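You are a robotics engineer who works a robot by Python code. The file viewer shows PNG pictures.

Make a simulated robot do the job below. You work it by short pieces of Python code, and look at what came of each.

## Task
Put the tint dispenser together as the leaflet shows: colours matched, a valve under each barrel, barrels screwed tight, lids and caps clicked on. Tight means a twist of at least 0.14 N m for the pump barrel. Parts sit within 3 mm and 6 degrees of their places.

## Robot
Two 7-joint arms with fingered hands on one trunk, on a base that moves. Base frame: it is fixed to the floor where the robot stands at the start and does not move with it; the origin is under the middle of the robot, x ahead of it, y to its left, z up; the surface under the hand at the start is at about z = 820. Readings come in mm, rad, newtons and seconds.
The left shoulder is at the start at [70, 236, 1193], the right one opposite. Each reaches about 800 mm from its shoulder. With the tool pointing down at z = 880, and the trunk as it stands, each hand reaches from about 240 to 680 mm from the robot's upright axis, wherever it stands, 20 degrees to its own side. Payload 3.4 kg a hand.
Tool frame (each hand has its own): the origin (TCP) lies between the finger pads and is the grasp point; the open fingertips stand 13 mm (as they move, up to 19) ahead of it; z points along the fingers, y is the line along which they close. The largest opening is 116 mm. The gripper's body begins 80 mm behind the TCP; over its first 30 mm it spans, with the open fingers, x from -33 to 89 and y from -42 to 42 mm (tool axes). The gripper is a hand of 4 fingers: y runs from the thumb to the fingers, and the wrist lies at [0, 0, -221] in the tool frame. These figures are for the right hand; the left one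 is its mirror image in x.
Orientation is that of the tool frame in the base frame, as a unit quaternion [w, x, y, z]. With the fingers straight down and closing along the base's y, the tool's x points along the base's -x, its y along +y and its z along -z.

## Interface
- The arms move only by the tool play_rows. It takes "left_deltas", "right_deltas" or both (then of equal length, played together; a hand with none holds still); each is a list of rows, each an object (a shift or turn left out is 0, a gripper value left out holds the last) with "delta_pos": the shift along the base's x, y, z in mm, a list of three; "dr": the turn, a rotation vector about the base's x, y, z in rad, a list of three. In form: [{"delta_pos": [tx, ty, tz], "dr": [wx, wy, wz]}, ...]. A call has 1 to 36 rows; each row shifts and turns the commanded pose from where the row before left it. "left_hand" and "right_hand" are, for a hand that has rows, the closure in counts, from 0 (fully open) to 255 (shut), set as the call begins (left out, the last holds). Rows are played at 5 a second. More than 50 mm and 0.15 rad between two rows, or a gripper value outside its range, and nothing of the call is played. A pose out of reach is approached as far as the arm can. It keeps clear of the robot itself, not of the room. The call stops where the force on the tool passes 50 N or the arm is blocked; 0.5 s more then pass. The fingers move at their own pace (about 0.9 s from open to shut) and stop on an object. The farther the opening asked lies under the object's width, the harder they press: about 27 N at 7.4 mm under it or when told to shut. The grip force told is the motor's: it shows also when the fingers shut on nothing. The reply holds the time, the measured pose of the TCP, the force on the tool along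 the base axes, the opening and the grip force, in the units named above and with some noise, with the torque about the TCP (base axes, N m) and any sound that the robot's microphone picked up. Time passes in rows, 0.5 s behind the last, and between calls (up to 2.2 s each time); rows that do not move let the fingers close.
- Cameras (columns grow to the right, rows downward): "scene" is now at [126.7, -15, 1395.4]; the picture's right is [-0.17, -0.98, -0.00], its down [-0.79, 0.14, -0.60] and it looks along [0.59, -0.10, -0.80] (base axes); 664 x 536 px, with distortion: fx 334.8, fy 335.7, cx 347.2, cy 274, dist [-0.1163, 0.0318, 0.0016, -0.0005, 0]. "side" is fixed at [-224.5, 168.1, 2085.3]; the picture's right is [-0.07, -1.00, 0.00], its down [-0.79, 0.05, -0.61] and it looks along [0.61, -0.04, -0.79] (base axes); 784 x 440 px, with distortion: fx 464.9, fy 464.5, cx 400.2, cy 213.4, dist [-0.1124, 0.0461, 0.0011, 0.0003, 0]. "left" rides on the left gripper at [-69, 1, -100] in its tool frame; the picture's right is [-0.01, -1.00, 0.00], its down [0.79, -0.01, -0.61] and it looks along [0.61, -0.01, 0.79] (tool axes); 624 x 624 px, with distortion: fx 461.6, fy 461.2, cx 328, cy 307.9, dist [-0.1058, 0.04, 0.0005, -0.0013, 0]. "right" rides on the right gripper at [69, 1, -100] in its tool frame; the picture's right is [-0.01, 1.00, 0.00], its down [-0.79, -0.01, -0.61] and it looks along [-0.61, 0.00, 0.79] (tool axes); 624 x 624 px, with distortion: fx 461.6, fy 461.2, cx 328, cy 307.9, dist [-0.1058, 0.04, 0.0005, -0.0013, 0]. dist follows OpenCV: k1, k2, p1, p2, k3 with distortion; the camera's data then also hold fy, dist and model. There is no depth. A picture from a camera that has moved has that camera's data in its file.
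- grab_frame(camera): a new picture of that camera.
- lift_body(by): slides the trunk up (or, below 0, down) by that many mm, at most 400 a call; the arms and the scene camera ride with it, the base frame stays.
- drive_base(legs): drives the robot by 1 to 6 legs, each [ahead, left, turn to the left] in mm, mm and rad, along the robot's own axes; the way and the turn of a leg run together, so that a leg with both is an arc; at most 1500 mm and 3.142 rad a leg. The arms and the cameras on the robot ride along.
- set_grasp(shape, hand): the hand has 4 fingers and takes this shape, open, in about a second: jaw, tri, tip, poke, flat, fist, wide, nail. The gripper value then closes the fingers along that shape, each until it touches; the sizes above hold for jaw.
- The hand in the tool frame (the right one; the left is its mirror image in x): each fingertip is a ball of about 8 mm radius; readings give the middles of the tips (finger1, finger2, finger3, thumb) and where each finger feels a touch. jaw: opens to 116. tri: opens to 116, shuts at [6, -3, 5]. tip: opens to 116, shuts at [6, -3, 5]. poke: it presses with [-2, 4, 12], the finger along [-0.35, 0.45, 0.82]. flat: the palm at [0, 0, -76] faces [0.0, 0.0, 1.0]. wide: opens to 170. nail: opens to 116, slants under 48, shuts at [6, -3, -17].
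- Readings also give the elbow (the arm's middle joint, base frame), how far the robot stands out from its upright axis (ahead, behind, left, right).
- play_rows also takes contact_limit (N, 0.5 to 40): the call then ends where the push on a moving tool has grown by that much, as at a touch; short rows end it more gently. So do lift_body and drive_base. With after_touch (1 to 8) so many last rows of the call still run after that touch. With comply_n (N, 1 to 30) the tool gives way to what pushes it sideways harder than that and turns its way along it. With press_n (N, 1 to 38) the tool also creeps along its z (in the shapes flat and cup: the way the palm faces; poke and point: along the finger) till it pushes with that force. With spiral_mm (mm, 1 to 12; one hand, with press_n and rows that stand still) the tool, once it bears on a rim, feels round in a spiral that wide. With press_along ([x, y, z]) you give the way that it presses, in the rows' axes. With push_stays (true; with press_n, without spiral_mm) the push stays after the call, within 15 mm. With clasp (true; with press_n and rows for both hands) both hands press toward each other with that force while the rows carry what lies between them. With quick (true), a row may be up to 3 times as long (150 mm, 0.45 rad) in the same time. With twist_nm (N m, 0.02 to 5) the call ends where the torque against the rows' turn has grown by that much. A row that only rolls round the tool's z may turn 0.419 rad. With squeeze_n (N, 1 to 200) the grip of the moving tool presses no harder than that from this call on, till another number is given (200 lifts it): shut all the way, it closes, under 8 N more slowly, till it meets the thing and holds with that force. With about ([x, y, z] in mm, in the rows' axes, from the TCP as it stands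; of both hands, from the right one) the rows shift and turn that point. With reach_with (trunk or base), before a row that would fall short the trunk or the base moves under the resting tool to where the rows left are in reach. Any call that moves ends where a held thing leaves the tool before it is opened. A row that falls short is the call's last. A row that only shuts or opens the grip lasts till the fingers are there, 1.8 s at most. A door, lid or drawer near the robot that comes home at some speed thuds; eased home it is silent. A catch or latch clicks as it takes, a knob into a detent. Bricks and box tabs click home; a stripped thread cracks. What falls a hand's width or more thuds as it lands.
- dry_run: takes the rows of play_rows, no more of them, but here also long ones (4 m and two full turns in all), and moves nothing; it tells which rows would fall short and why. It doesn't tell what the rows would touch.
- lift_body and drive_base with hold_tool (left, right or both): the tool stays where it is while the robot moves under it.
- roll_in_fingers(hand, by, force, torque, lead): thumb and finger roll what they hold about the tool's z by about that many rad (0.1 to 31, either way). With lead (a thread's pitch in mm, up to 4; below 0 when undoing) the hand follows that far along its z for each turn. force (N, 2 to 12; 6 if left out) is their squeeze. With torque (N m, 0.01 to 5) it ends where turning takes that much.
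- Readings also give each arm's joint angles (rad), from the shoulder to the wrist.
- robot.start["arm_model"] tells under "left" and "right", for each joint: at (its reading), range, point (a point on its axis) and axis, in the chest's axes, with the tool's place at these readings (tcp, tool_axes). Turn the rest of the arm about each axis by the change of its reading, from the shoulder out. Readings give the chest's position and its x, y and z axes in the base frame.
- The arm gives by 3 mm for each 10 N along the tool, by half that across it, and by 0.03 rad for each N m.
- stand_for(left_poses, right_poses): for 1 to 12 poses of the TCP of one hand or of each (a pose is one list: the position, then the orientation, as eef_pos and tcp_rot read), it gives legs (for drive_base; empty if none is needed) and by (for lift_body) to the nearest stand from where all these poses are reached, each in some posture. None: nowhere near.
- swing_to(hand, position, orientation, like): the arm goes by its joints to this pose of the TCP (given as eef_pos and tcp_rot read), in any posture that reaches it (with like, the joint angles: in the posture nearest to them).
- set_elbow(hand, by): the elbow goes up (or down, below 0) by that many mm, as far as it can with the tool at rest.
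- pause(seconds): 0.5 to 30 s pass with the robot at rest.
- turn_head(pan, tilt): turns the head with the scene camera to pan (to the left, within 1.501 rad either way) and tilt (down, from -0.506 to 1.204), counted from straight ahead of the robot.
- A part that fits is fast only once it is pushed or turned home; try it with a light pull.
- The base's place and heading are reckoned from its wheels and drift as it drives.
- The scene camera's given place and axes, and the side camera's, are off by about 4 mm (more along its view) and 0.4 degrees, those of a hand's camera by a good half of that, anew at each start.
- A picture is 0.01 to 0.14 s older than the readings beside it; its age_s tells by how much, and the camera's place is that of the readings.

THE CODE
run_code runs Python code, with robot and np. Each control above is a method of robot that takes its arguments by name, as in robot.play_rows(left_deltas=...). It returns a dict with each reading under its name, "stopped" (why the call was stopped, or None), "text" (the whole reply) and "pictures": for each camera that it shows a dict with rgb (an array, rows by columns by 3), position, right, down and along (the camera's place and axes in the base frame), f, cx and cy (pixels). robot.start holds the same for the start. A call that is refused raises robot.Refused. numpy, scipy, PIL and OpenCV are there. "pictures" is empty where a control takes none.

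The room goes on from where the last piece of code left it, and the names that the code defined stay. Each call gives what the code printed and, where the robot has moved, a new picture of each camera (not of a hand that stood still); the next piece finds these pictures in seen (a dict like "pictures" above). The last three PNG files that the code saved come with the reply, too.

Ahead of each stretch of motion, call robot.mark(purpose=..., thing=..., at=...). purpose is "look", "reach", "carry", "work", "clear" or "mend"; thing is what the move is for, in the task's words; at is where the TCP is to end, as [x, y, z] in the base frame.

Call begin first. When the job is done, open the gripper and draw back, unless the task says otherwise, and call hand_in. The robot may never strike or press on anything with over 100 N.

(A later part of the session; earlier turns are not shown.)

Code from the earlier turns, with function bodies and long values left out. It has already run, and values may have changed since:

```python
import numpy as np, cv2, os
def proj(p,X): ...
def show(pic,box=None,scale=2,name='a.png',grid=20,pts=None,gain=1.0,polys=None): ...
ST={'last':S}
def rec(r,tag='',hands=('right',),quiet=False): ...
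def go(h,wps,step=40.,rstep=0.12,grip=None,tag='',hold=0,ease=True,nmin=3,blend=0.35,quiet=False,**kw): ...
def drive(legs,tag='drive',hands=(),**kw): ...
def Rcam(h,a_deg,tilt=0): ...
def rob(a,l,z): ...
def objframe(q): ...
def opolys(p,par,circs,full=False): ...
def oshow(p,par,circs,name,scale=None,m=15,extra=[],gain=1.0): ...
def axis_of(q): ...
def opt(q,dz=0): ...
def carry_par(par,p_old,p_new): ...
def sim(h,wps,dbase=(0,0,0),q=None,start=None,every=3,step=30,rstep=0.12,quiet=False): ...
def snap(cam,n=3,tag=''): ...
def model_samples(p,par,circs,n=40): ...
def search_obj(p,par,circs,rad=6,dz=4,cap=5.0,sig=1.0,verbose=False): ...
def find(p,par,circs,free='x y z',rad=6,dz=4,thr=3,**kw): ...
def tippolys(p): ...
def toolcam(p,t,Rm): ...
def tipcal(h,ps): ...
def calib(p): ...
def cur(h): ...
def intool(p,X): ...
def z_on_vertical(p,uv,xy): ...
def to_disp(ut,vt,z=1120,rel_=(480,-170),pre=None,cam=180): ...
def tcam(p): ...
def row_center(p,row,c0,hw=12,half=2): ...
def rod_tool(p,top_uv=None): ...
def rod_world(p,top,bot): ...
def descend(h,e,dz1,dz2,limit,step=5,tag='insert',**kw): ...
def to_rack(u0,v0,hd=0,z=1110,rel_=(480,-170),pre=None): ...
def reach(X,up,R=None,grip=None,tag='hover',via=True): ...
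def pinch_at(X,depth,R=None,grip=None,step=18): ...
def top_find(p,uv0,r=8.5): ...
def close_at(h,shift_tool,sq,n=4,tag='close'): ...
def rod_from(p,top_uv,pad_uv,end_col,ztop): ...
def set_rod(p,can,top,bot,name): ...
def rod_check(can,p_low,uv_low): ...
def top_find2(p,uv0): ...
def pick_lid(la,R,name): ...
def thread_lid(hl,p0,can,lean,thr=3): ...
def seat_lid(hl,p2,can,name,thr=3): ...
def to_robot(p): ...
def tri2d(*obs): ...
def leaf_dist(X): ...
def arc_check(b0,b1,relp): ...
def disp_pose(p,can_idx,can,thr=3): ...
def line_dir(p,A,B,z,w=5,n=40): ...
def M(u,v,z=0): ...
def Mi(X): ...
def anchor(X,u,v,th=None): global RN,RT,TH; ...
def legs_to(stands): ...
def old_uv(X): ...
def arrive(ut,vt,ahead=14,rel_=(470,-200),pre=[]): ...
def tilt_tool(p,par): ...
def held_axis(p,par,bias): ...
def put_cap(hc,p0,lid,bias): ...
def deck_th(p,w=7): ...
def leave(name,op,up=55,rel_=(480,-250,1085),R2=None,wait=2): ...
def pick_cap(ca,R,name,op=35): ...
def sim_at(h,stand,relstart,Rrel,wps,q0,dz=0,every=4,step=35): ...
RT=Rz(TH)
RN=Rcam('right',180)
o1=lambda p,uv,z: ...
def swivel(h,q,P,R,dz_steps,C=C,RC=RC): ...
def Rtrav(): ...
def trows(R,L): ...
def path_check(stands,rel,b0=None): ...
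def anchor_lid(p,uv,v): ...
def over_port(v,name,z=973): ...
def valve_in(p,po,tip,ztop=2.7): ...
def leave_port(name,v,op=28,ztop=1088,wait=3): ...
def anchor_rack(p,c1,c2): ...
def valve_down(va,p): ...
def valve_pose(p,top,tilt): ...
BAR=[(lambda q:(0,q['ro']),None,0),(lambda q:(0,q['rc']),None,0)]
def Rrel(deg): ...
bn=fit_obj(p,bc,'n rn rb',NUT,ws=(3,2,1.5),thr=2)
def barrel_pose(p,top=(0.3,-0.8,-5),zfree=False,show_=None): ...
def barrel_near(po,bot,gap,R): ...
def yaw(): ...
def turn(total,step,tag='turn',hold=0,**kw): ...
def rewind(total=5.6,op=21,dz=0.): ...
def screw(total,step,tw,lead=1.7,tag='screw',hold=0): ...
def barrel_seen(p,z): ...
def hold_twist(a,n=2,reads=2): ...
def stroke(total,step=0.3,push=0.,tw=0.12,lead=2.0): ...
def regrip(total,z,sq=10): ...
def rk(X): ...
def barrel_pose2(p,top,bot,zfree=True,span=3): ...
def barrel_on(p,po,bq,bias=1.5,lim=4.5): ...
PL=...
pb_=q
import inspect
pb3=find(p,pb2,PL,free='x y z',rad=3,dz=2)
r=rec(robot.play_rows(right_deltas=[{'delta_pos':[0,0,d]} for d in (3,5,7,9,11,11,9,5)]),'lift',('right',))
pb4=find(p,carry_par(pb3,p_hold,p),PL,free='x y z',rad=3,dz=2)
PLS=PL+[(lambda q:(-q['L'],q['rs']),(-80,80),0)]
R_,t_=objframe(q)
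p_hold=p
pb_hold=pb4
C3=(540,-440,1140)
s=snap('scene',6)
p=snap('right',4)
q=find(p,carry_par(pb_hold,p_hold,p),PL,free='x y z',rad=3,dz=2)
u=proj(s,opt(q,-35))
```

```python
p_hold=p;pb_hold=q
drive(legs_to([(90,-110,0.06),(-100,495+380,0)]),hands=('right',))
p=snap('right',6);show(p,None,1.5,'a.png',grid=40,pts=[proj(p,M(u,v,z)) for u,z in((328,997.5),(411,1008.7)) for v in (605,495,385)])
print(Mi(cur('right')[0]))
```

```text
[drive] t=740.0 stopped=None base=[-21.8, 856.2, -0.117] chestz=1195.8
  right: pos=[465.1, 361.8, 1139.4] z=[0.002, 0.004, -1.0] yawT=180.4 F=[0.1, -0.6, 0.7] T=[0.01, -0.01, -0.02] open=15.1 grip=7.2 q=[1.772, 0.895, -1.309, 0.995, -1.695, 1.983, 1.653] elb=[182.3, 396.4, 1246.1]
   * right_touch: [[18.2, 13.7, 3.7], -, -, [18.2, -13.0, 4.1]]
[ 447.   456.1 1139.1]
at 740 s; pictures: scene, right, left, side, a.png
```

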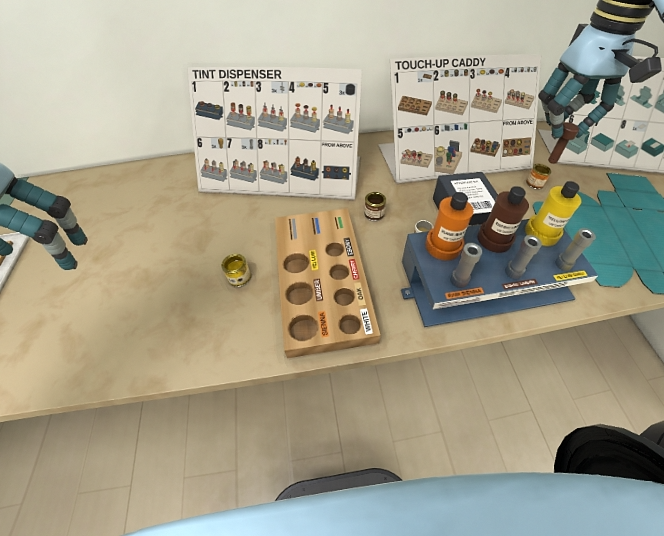

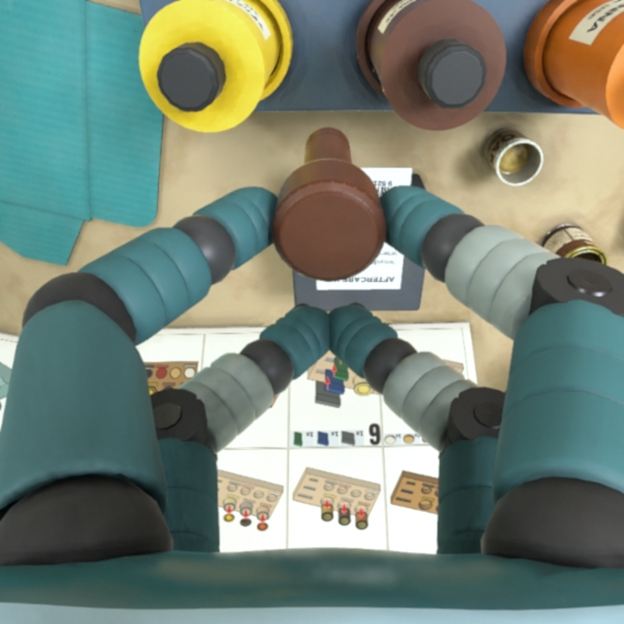

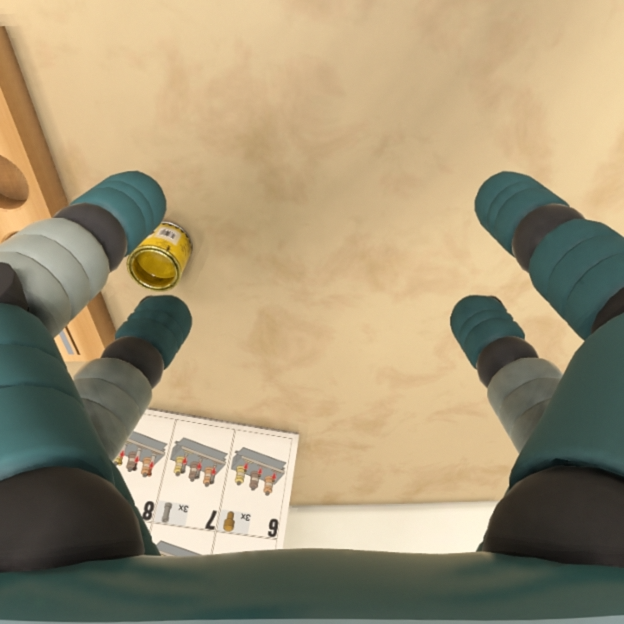

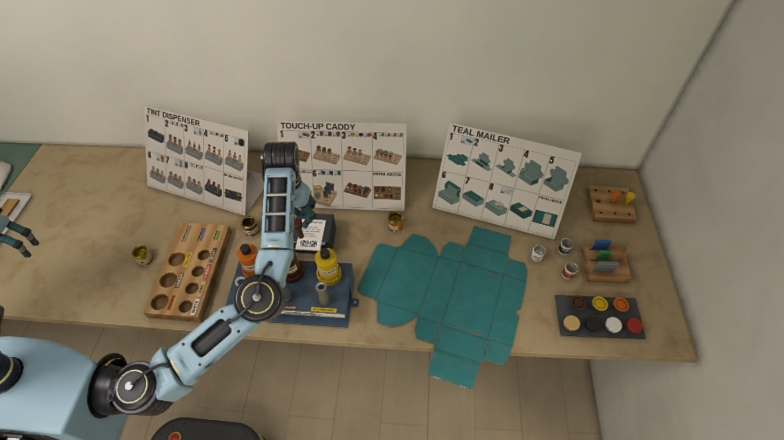

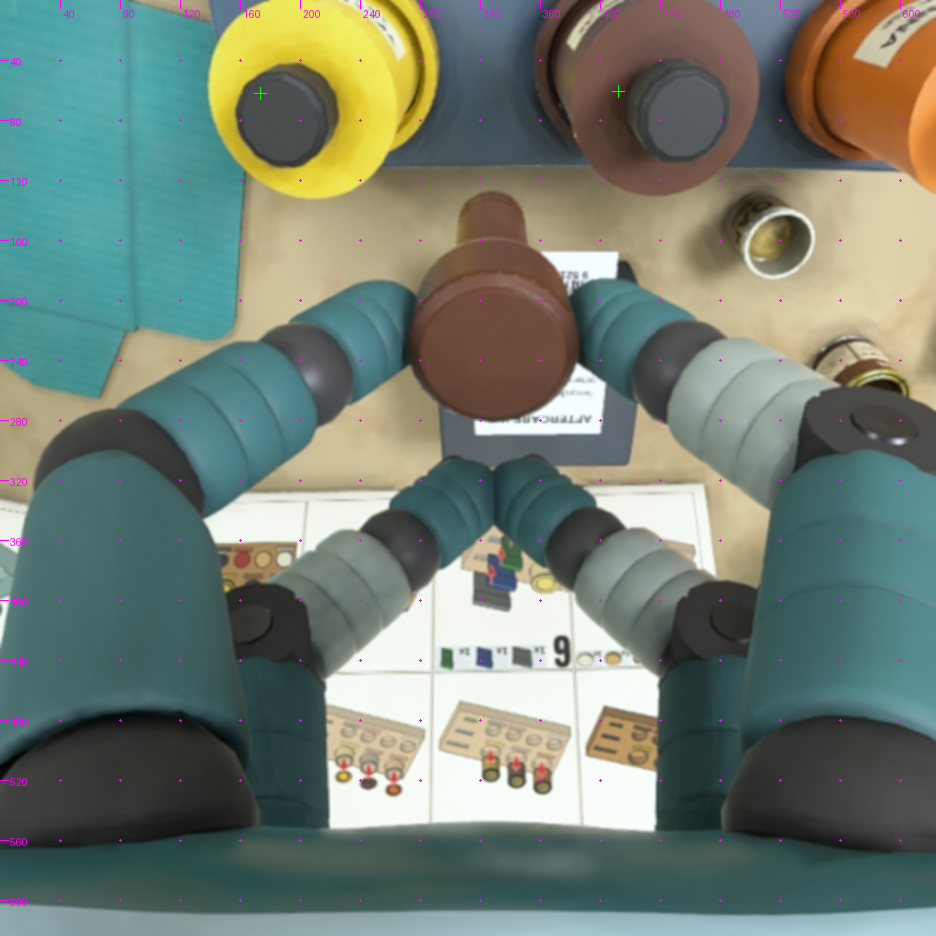

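```python
lb=anchor_lid(p,(442,60),495)
print(Mi(o1(p,(205,60),1008.7)))
print(bn, len(BAR))
def over_barrel(v,z=1076):
    go('right',[(M(352,v-3,1122),RN),(M(346.5,v,z),RN)],step=32,tag='over barrel')
    return snap('right',6)
p=over_barrel(495)
X=M(328,495,997.5)
BT=[(lambda q:(0,q['ro']),(-100,100),0),(lambda q:(0,q['rc']),(-70,70),0)]
b0=dict(x=X[0],y=X[1],z=997.5,ro=14.85,rc=9.93)
oshow(p,b0,BT,'a.png',m=50)
```

```text
{'x': 438.25, 'y': 419.07, 'z': 1008.7, 'r': 29.3} n 48 inl 44 med 0.15
anchor shift [ 2.8 14.6  0. ] TH -0.1148
deck edge u 454.8 dth deg 0.31 n 56 span 232
anchor shift [ 2.6 -2.2  0. ] TH -0.1095
[ 407.1  385.5 1008.7]
{'ro': 14.85, 'rc': 9.93, 'k': 17.0, 'n': 66.68834783073477, 'rn': 15.70807504909198, 'rb': 12.371664108674715, 'H': 85.0, 'x': 581.9670220615636, 'y': -571.9233215926821, 'z': 906.1769152993918} 2
[over barrel] t=742.0 stopped=None base=[-21.8, 856.2, -0.117] chestz=1195.3
  right: pos=[374.3, 428.0, 1077.1] z=[0.002, -0.0, -1.0] yawT=180.0 F=[-0.6, 0.3, -0.6] T=[-0.02, 0.04, -0.01] open=15.1 grip=6.9 q=[1.723, 1.297, -1.431, 1.763, -1.477, 1.841, 2.046] elb=[86.7, 352.8, 1217.1]
   * right_touch: [[18.8, 12.8, 4.4], -, -, [18.0, -13.5, 4.6]]
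   * right joints allow a turn about the tool's z of: [0.873, -5.061]
at 742 s; pictures: scene, right, side, a.png
```

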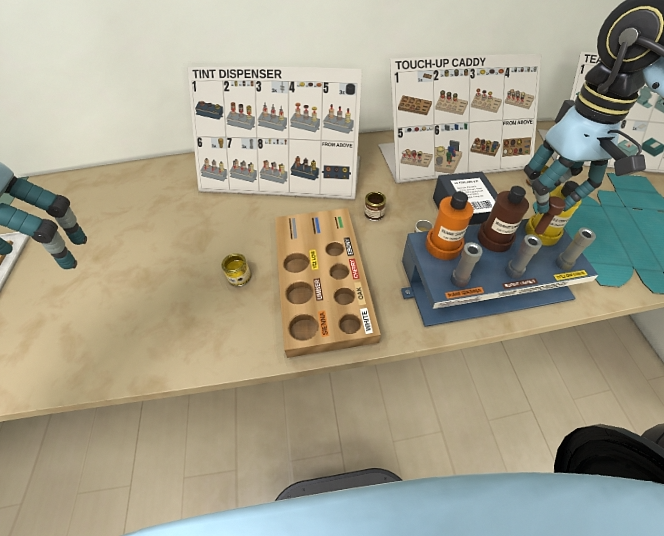

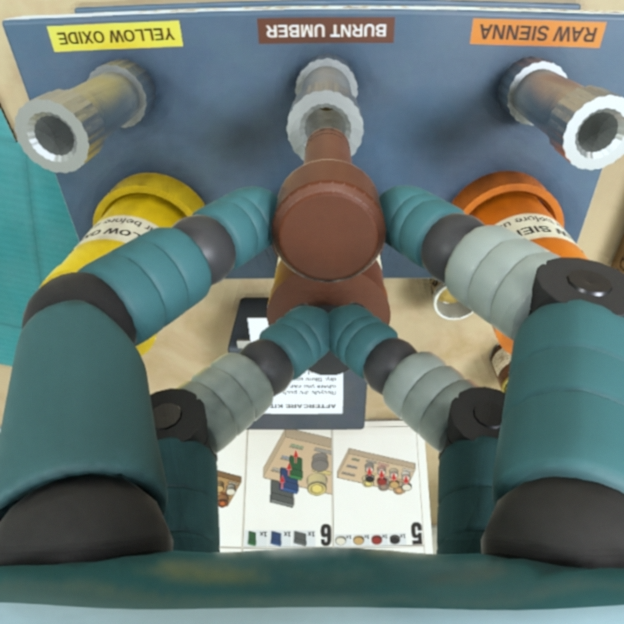

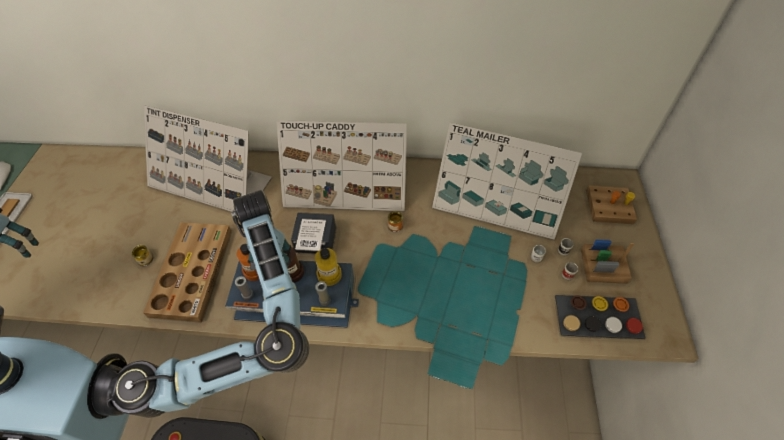

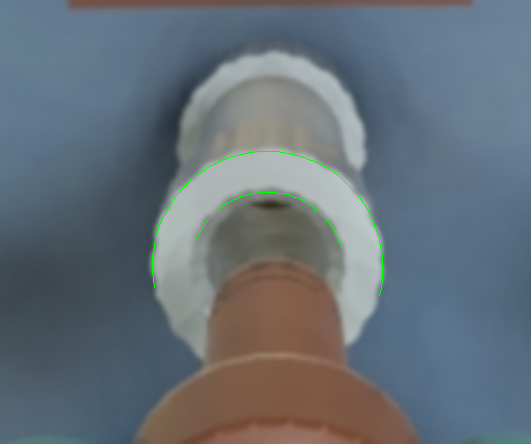

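```python
BF=[(lambda q:(0,q['ro']),(90,270),0),(lambda q:(0,q['rc']),None,0)]
bb=find(p,b0,BT,free='x y',rad=4);print('barrel',Mi(opt(bb)),intool(p,opt(bb)))
for v in (385,605):
    X=M(328,v,997.5);e=find(p,dict(b0,x=X[0],y=X[1]),BF,free='x y',rad=4);print(Mi(opt(e)))
ph=find(p,carry_par(pb_hold,p_hold,p),PL,free='x y z',rad=3,dz=2);print('head',intool(p,opt(ph)))
show(p,(280,80,380,200),8,'a.png',grid=10,gain=1.2,polys=opolys(p,bb,BT))
```

```text
{'x': 355.33, 'y': 428.14, 'z': 997.5, 'ro': 14.85, 'rc': 9.93} n 96 inl 92 med 0.22
barrel [327.6 494.9 997.5] [18.8 -1.4 79.8]
{'x': 343.52, 'y': 319.6, 'z': 997.5, 'ro': 14.85, 'rc': 9.93} n 87 inl 75 med 0.32
[327.7 385.8 997.5]
{'x': 367.42, 'y': 537.11, 'z': 997.5, 'ro': 14.85, 'rc': 9.93} n 59 inl 56 med 0.22
[327.7 604.6 997.5]
{'x': 357.28, 'y': 429.55, 'z': 1083.07, 'r': 13.61, 'c': 4.59, 'rt': 11.64, 'h': 18.72, 'ax': 0.1, 'ay': -0.06} n 152 inl 98 med 0.55
head [16.8  0.1 -5.8]
at 742 s; pictures: a.png
```

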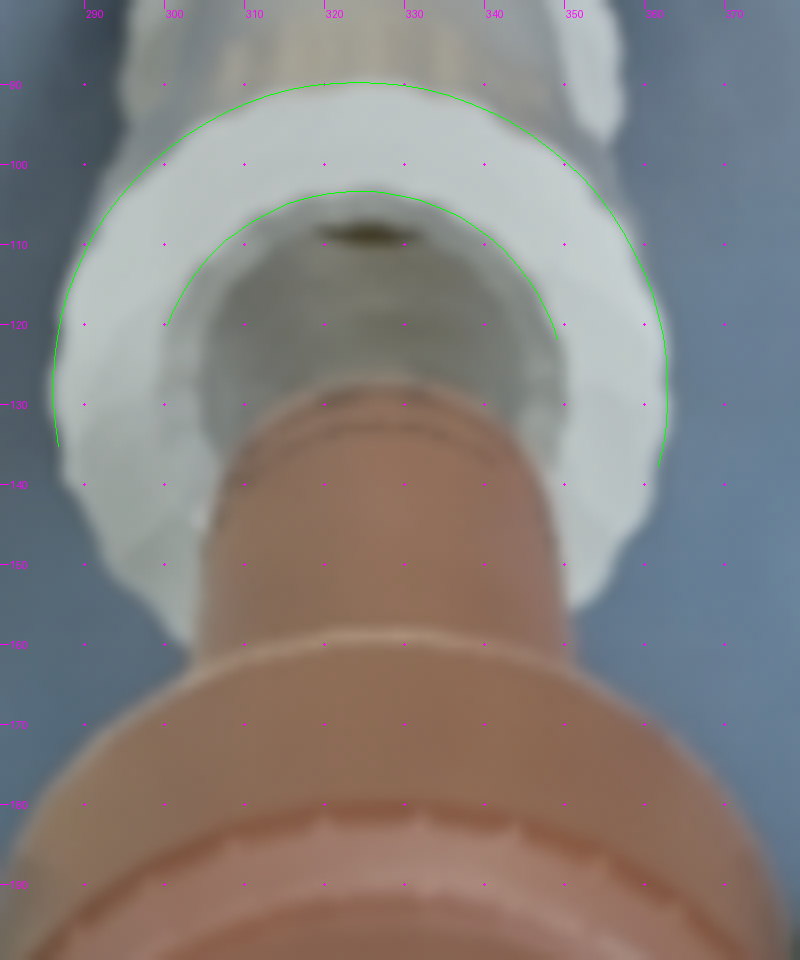

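```python
TIP=[(lambda q:(0,q['rs']),(-75,75),0)]
def tip_fit(p,zt=56.8,x0=19.5,y0=-0.5):
    P,R=p['tool'];X=P+R@[x0,y0,zt]
    t=find(p,dict(x=X[0],y=X[1],z=X[2],rs=7.5),TIP,free='x y',rad=2.5,thr=2);print('tip',intool(p,opt(t)),Mi(opt(t)));return t
t=tip_fit(p)
oshow(p,t,TIP,'a.png',m=20)
```

```text
{'x': 355.44, 'y': 429.33, 'z': 1020.5, 'rs': 7.5} n 48 inl 39 med 0.23
tip [18.7 -0.2 56.8] [ 327.6  496.1 1020.5]
at 742 s; pictures: a.png
```

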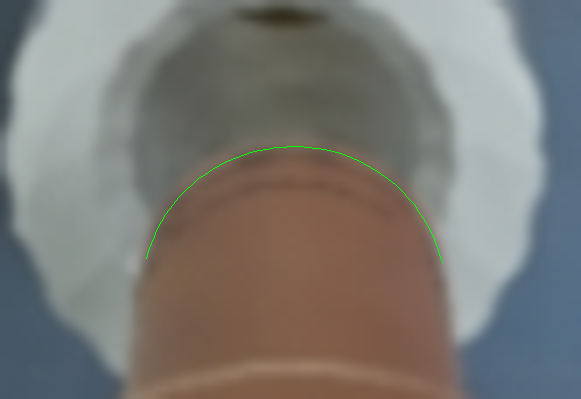

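```python
P,R=cur('right')
L=[(0,-0.7,4),(0,-0.6,5),(0,0,5),(0,0,5),(0,0,4),(0.3,0,3),(0.3,0,4)]+[(0.15,0,5)]*6+[(0,0,4),(0,0,3),(0,0,3),(0,0,2),(0,0,2)]
print(sum(l[2] for l in L))
r=rec(robot.play_rows(right_deltas=trows(R,L),contact_limit=4),'insert',('right',))
print(r['text'][-400:] if r['stopped'] else '')
p=snap('right',6)
ph2=find(p,carry_par(pb_hold,p_hold,p),PL,free='x y z',rad=3,dz=3);print('head',intool(p,opt(ph2)),Mi(opt(ph2)))
oshow(p,ph2,PL,'a.png',m=60,gain=1.2)
s=snap('scene',6);u=proj(s,M(328,495,1000));show(s,(u[0]-35,u[1]-35,u[0]+35,u[1]+35),10,'b.png',grid=10,gain=1.3)
```

```text
74
[insert] t=746.4 stopped=stopped in row 18 (right hand): the force on the tool changed by as much as was asked; the commanded pose now lies on the row's line, as far along as the tool got base=[-21.8, 856.2, -0.117] chestz=1195.3
  right: pos=[372.8, 426.0, 1005.5] z=[-0.0, -0.002, -1.0] yawT=180.0 F=[0.8, 0.2, 0.6] T=[-0.01, -0.03, 0.02] open=15.2 grip=6.9 q=[1.583, 1.346, -1.487, 1.82, -1.546, 1.662, 2.04] elb=[77.7, 347.6, 1199.8]
   * right_touch: [[18.6, 13.2, 3.5], -, -, [18.3, -14.1, 4.4]]
   * right joints allow a turn about the tool's z of: [0.873, -4.887]
   * stopped in row 18 (right hand): the force on the tool changed by as much as was asked; the commanded pose now lies on the row's line, as far along as the tool got
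y, heading: [-21.8, 856.2, -0.117]
stands out: [491.0, 263.0, 548.0, 559.0]
chest position: [-18.0, 858.3, 1195.3]
chest axes: [[0.9931, -0.1172, -0.0024], [0.1172, 0.9931, 0.0002], [0.0024, -0.0004, 1.0]]
head pan, tilt: [-0.175, 0.929]
stopped in row 18 (right hand): the force on the tool changed by as much as was asked; the commanded pose now lies on the row's line, as far along as the tool got
{'x': 355.57, 'y': 427.23, 'z': 1014.1, 'r': 13.61, 'c': 4.59, 'rt': 11.64, 'h': 18.72, 'ax': 0.25, 'ay': -0.0} n 157 inl 131 med 0.24
head [17.7 -0.3 -8.5] [ 327.9  494.1 1014.1]
at 746 s; pictures: scene, right, side, a.png, b.png
```

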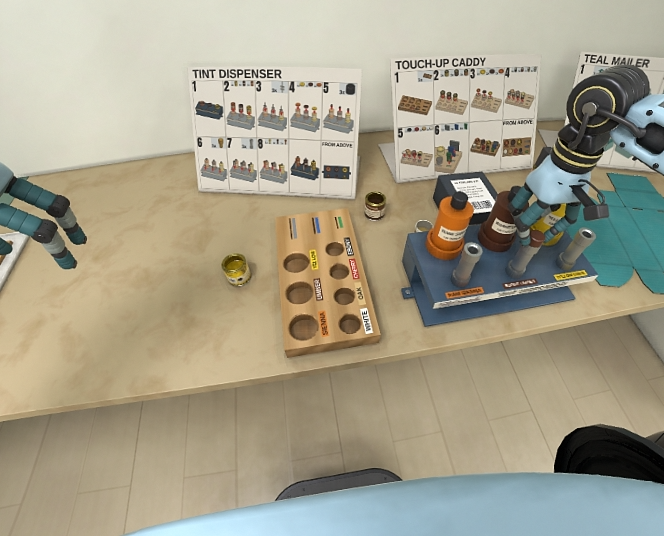

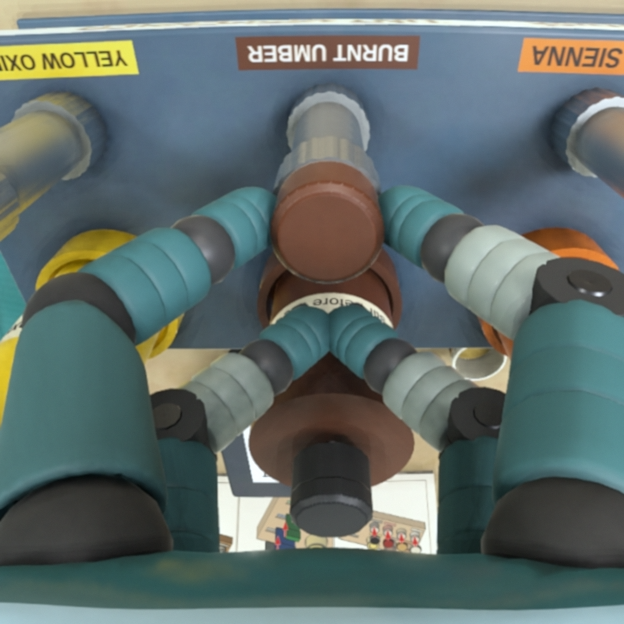

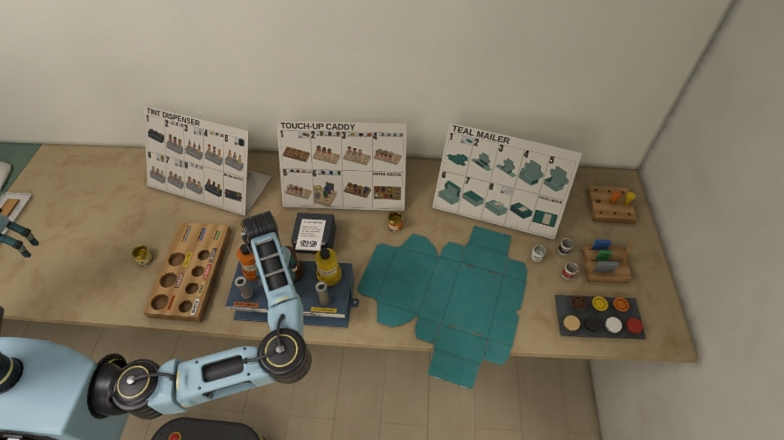

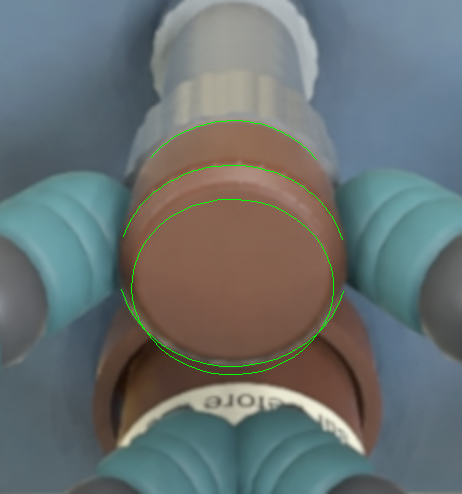

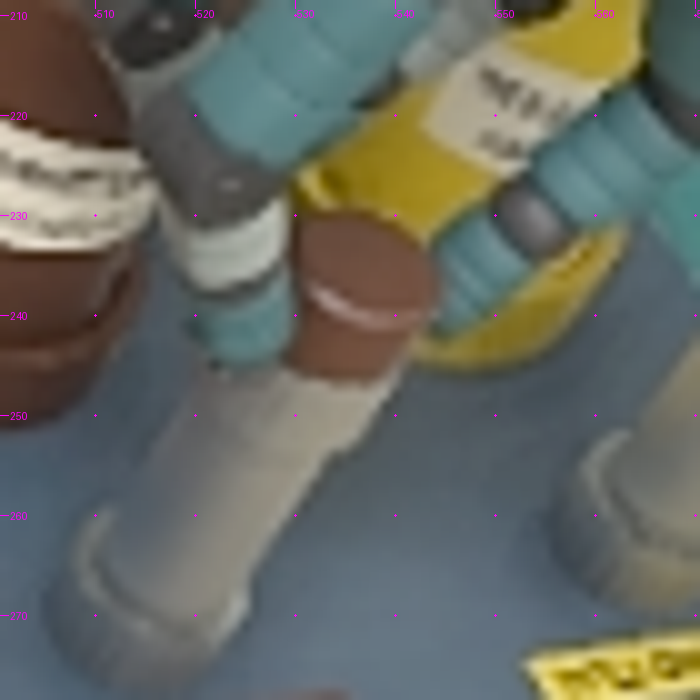

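```python
show(p,(265,120,395,230),7,'a.png',grid=0,gain=1.0)
show(p,(265,120,395,230),7,'b.png',grid=0,gain=1.0,polys=opolys(p,bb,BT)[:1]+opolys(p,dict(bb,z=980.5),BT)[:1])
l=snap('left',6);show(l,(200,400,310,520),7,'c.png',grid=0)
```

```text
at 746 s; pictures: a.png, b.png, c.png
```

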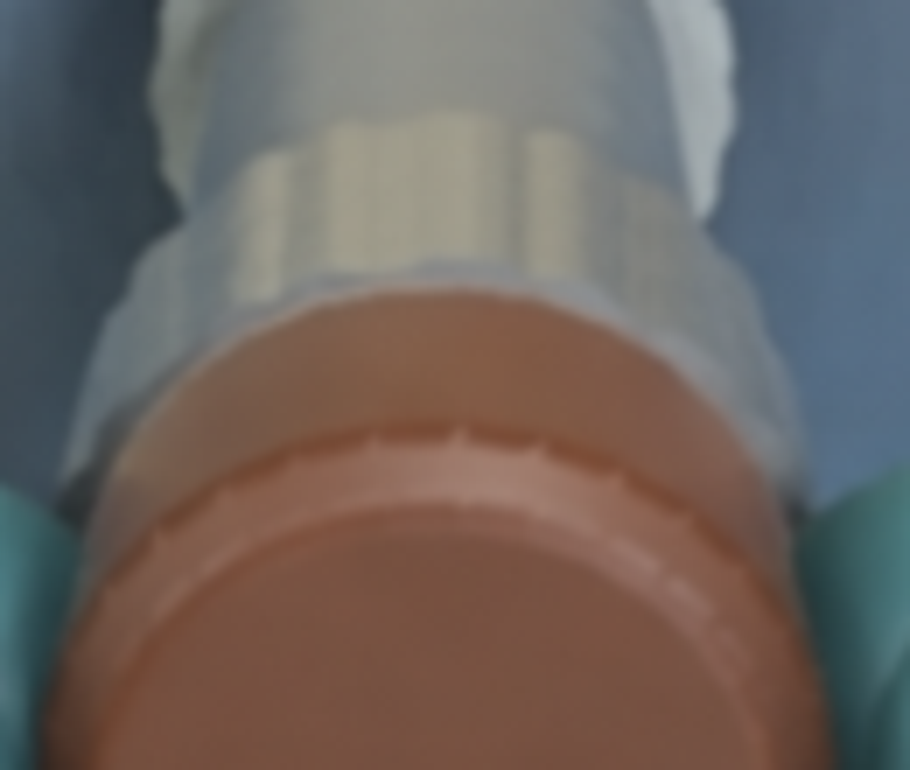

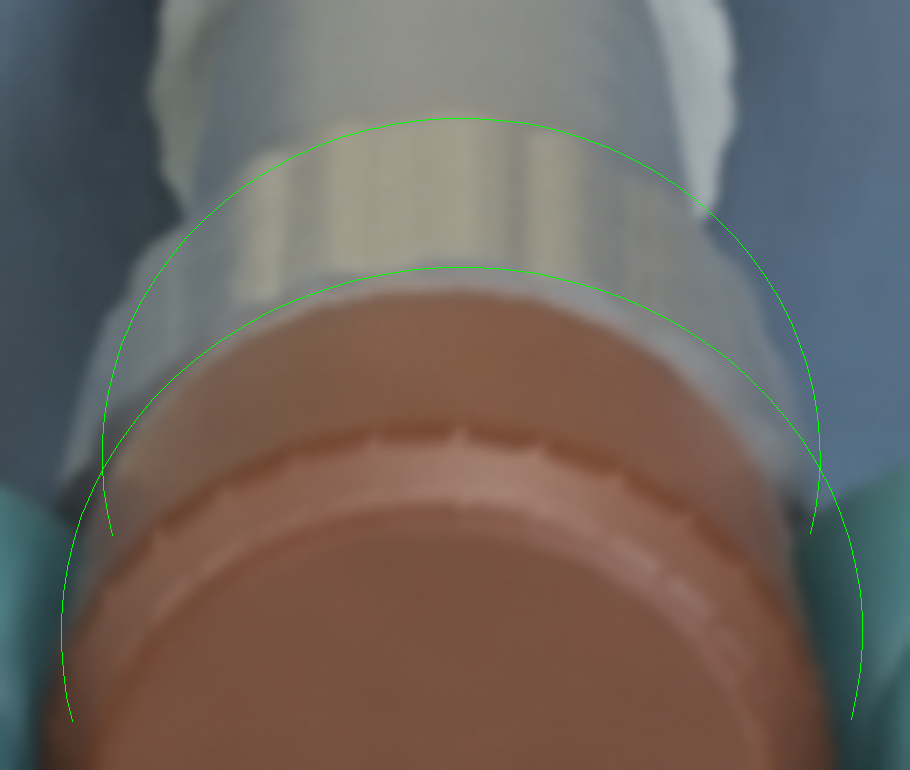

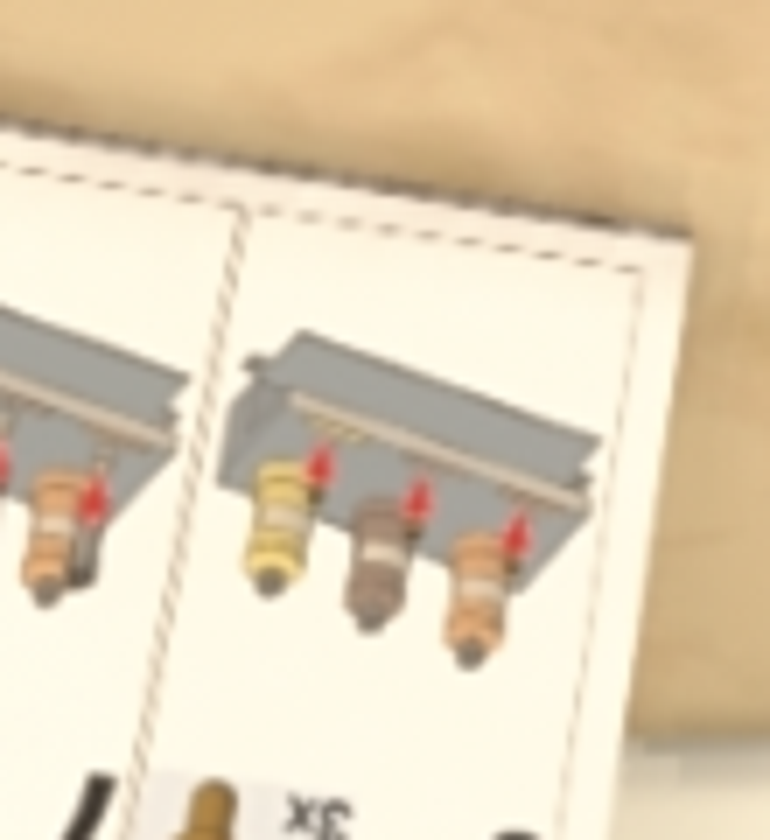

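```python
leave_port('brown plunger',495,op=37,ztop=1080,wait=3)
robot.mark(purpose='reach',thing='orange plunger',at=[float(x) for x in M(814,-535,890)])
drive(legs_to([(90,-110,0.06),(190,-183,0.25)]),hands=('right',))
p=snap('right',6);print(Mi(cur('right')[0]))
show(p,(40,0,440,200),3,'a.png',grid=20,pts=[proj(p,M(866.9,-470.3,848.7)),proj(p,M(867.3,-613.3,848.7))])
```

```text
[release] t=749.6 stopped=None base=[-21.8, 856.2, -0.117] chestz=1195.3
  right: pos=[457.7, 357.7, 1095.0] z=[-0.004, 0.0, -1.0] yawT=179.6 F=[0.0, -0.4, 0.1] T=[0.0, 0.01, 0.03] open=36.9 grip=0.0 q=[1.723, 0.988, -1.395, 1.112, -1.628, 1.88, 1.693] elb=[164.5, 385.9, 1226.2]
   * right joints allow a turn about the tool's z of: [1.222, -4.538]
[drive] t=756.4 stopped=None base=[146.5, -236.6, 0.15] chestz=1197.5
  right: pos=[740.3, -594.9, 1093.4] z=[-0.002, -0.0, -1.0] yawT=-165.2 F=[-0.3, -0.6, 0.4] T=[0.0, 0.0, -0.01] open=36.9 grip=0.0 q=[1.723, 0.988, -1.396, 1.112, -1.63, 1.878, 1.693] elb=[450.5, -646.3, 1224.4]
[ 821.8 -480.4 1093.1]
at 756 s; pictures: scene, right, left, side, a.png
```

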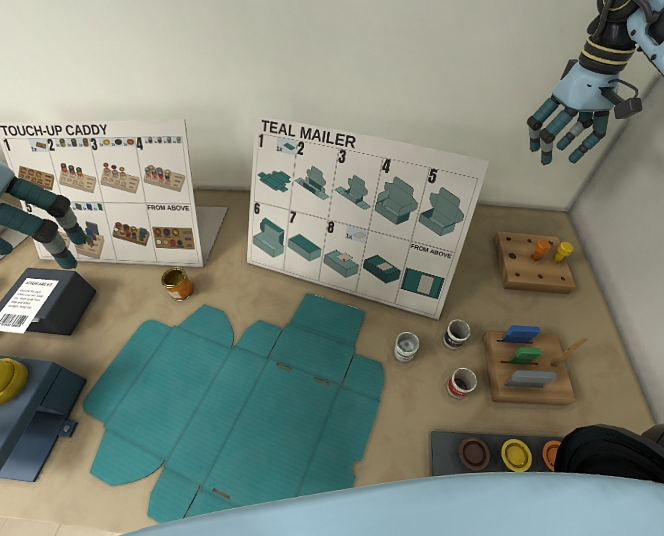

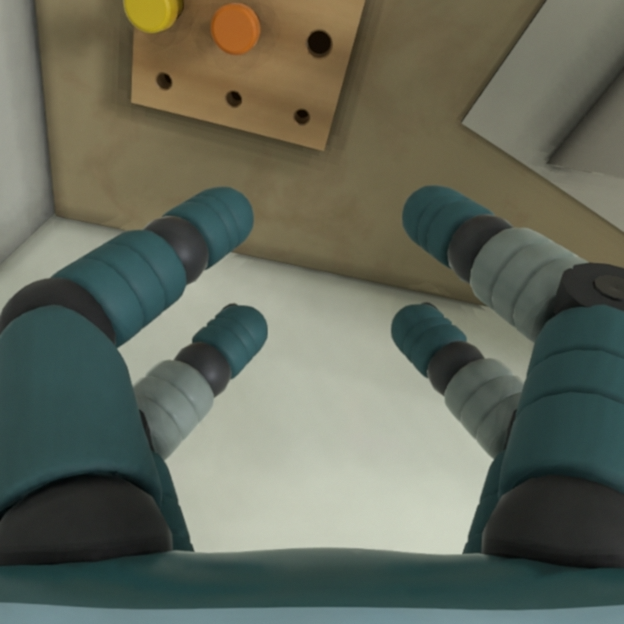

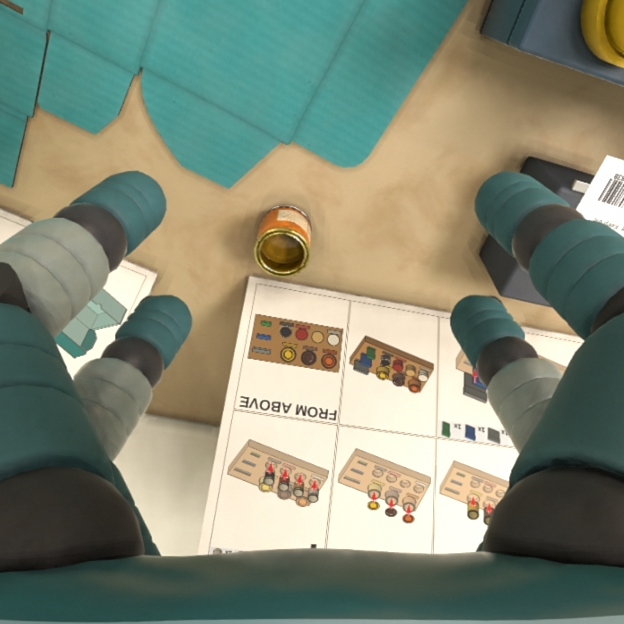

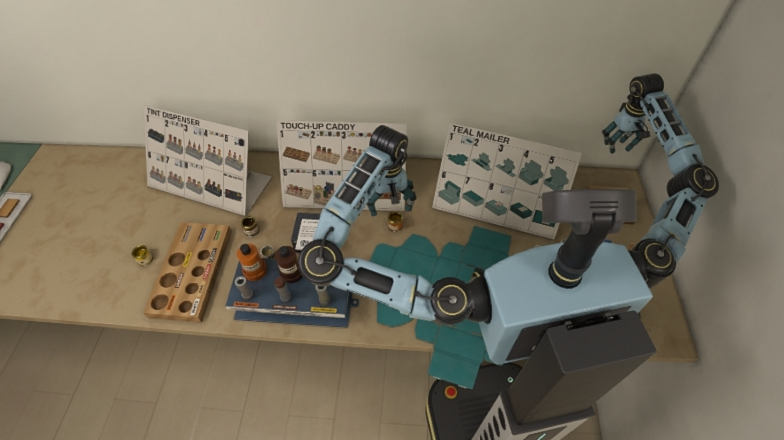

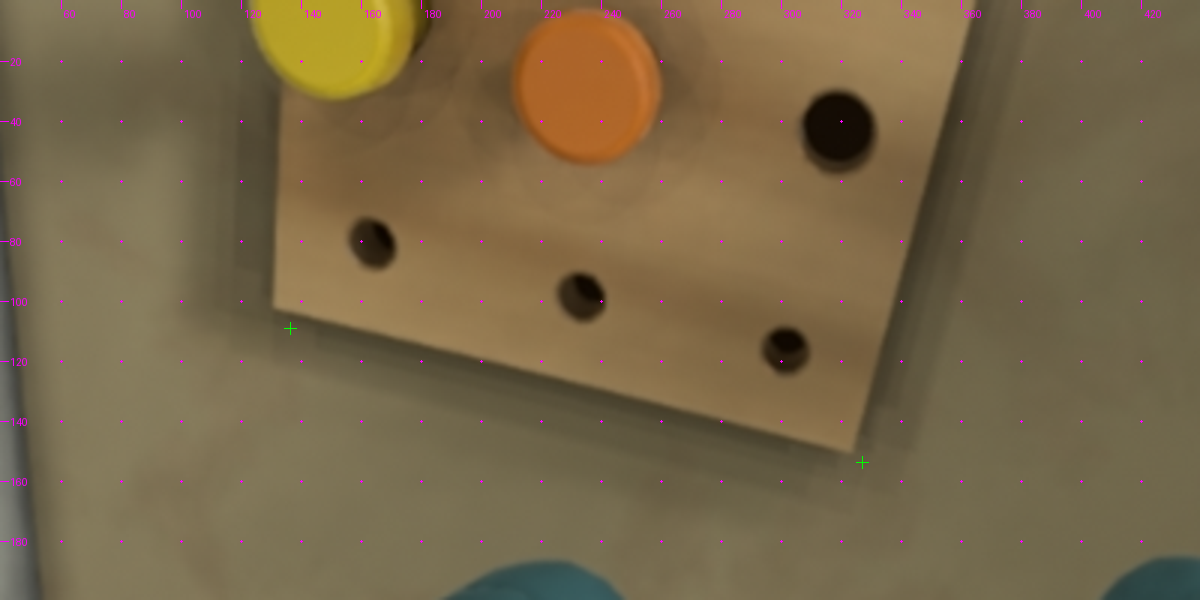

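```python
anchor_rack(p,(324,150.3),(130.5,102))
X=o1(p,(234,29),895.5)
PLT=[(lambda q:(-q['c'],q['r']),None,0)]
po_=find(p,dict(pb_,x=X[0],y=X[1],z=895.5),PLT,free='x y',rad=4);print(Mi(opt(po_)))
RP=Rcam('right',199)
tgt=opt(po_)-RP@np.array([18.8,0,30.])
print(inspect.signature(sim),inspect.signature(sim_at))
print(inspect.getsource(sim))
print(Mi(tgt))
```

```text
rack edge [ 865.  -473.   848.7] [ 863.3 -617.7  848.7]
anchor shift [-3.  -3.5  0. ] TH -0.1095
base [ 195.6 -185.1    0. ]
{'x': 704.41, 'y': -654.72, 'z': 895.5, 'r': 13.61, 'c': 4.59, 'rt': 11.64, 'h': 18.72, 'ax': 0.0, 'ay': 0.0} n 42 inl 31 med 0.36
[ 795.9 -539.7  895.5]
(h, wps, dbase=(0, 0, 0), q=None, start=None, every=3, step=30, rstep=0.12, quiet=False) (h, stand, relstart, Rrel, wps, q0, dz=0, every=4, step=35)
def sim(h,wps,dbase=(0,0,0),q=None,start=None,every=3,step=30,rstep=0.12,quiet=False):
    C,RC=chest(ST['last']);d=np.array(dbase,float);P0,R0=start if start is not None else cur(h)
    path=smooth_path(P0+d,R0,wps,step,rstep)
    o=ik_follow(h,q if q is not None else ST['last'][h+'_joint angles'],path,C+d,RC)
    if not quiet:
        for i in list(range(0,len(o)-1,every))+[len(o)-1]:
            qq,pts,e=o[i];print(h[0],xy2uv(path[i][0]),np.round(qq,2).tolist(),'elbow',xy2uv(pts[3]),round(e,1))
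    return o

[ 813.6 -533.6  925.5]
at 756 s; pictures: none, as the robot has not moved
```

```python
print(Mi(np.array(ST['last']['right_elbow'])))
for dv,a in ((0,199),(-50,199),(-50,185)):
    Rq=Rcam('right',a);t2=opt(po_)+RT@[0,dv,0]-Rq@np.array([18.8,0,-6.])
    o=sim('right',[(t2+[0,0,60],Rq),(t2,Rq)],quiet=True)
    print(dv,a,[np.round(Mi(x[1][3])).tolist() for x in o[::3]+o[-1:]],np.round(o[-1][0],2),round(o[-1][2],2))
```

```text
[ 542.6 -559.1 1224.4]
0 199 [[542.0, -558.0, 1225.0], [526.0, -579.0, 1202.0], [515.0, -590.0, 1181.0], [518.0, -585.0, 1165.0], [518.0, -585.0, 1165.0]] [ 1.3  1.1 -1.5  1.1 -1.6  1.4  1.5] 0.0
-50 199 [[541.0, -559.0, 1225.0], [522.0, -583.0, 1203.0], [510.0, -595.0, 1183.0], [514.0, -589.0, 1166.0], [514.0, -589.0, 1166.0]] [ 1.3  1.1 -1.5  1.  -1.6  1.4  1.4] 0.0
-50 185 [[541.0, -558.0, 1225.0], [524.0, -581.0, 1205.0], [512.0, -594.0, 1188.0], [514.0, -590.0, 1168.0], [515.0, -588.0, 1165.0]] [ 1.3  1.1 -1.5  1.  -1.6  1.4  1.6] 0.0
at 756 s; pictures: none, as the robot has not moved
```

```python
robot.mark(purpose='reach',thing='orange plunger',at=[float(x) for x in tgt-[0,0,36]])
go('right',[(tgt+[0,0,40],RP),(tgt,RP)],step=38,tag='hover')
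p=snap('right',6)
q1=find(p,po_,PL,free='x y z',rad=5,dz=2);print(intool(p,opt(q1)),Mi(opt(q1)))
q1=find(p,dict(q1,z=895.5),PL,free='x y',rad=3);print(intool(p,opt(q1)),Mi(opt(q1)))
oshow(p,q1,PL,'a.png',m=50,gain=1.2)
```

```text
[hover] t=758.3 stopped=None base=[146.4, -236.7, 0.15] chestz=1195.1
  right: pos=[720.1, -649.3, 926.4] z=[-0.002, -0.0, -1.0] yawT=-160.9 F=[0.6, 0.5, 0.5] T=[0.0, 0.0, -0.02] open=36.9 grip=0.0 q=[1.384, 1.159, -1.452, 1.194, -1.621, 1.494, 1.529] elb=[417.2, -678.7, 1176.4]
   * right joints allow a turn about the tool's z of: [1.396, -4.538]
{'x': 704.69, 'y': -655.81, 'z': 894.51, 'r': 13.61, 'c': 4.59, 'rt': 11.64, 'h': 18.72, 'ax': 0.0, 'ay': 0.0} n 149 inl 115 med 0.29
[16.  -2.  32.2] [ 796.3 -540.8  894.5]
{'x': 704.34, 'y': -655.82, 'z': 895.5, 'r': 13.61, 'c': 4.59, 'rt': 11.64, 'h': 18.72, 'ax': 0.0, 'ay': 0.0} n 146 inl 114 med 0.39
[16.4 -2.  31.3] [ 795.9 -540.8  895.5]
at 758 s; pictures: scene, right, side, a.png
```

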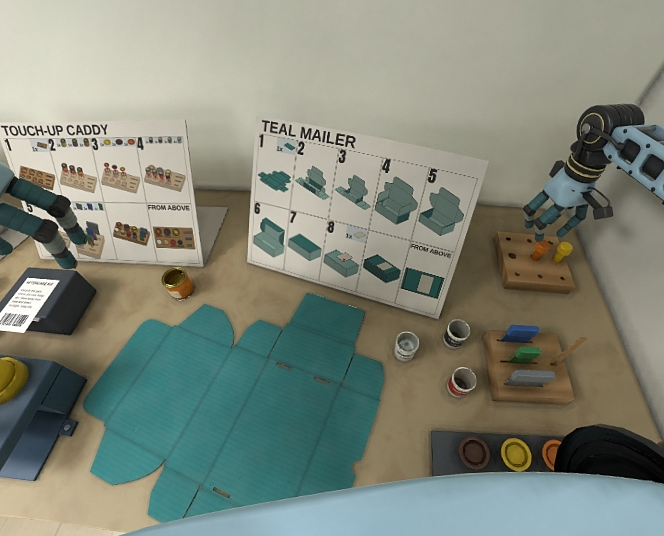

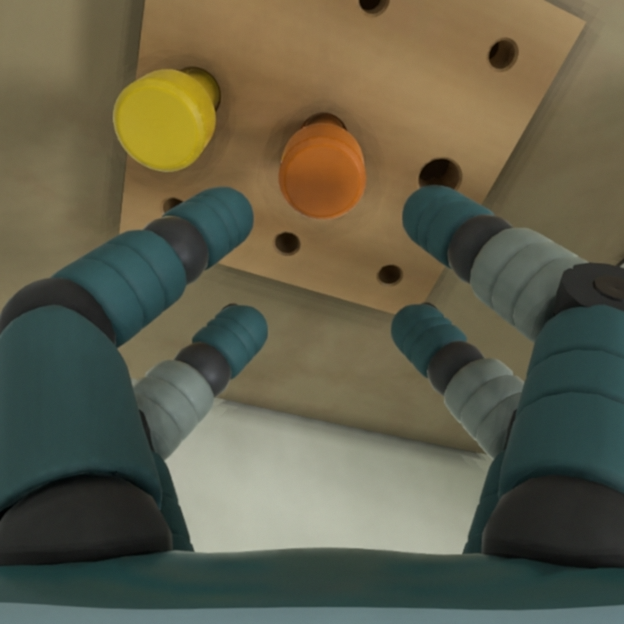

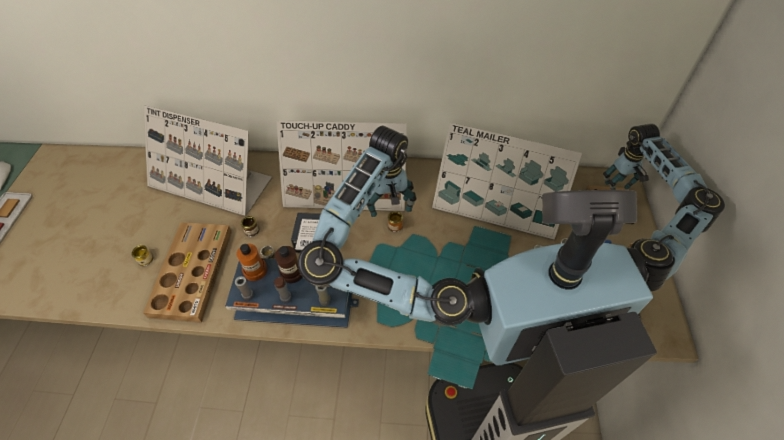

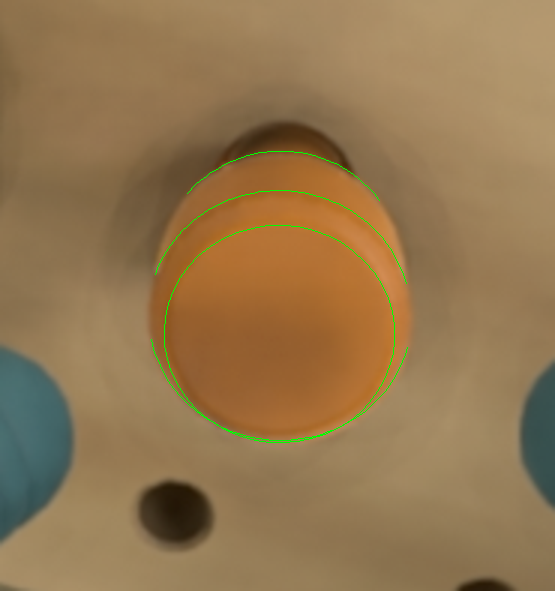

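```python
tgt=opt(q1)-RP@np.array([18.8,0,-5.0])
go('right',[(tgt,RP)],step=14,tag='down on plunger')
p=snap('right',6)
q2=find(p,q1,PL,free='x y z',rad=4,dz=3);print(intool(p,opt(q2)),Mi(opt(q2)))
oshow(p,q2,PL,'c.png',m=60,gain=1.2)
```

```text
[down on plunger] t=759.7 stopped=None base=[146.4, -236.7, 0.15] chestz=1195.1
  right: pos=[723.1, -651.0, 889.9] z=[0.004, 0.0, -1.0] yawT=-160.9 F=[-0.2, -0.3, -0.2] T=[0.0, 0.04, 0.01] open=36.9 grip=0.1 q=[1.314, 1.127, -1.464, 1.141, -1.62, 1.405, 1.508] elb=[420.7, -670.7, 1160.8]
   * right joints allow a turn about the tool's z of: [1.396, -4.363]
{'x': 704.34, 'y': -655.58, 'z': 896.17, 'r': 13.61, 'c': 4.59, 'rt': 11.64, 'h': 18.72, 'ax': 0.0, 'ay': 0.0} n 143 inl 112 med 0.26
[19.   0.4 -5. ] [ 795.9 -540.6  896.2]
at 760 s; pictures: scene, right, side, c.png
```

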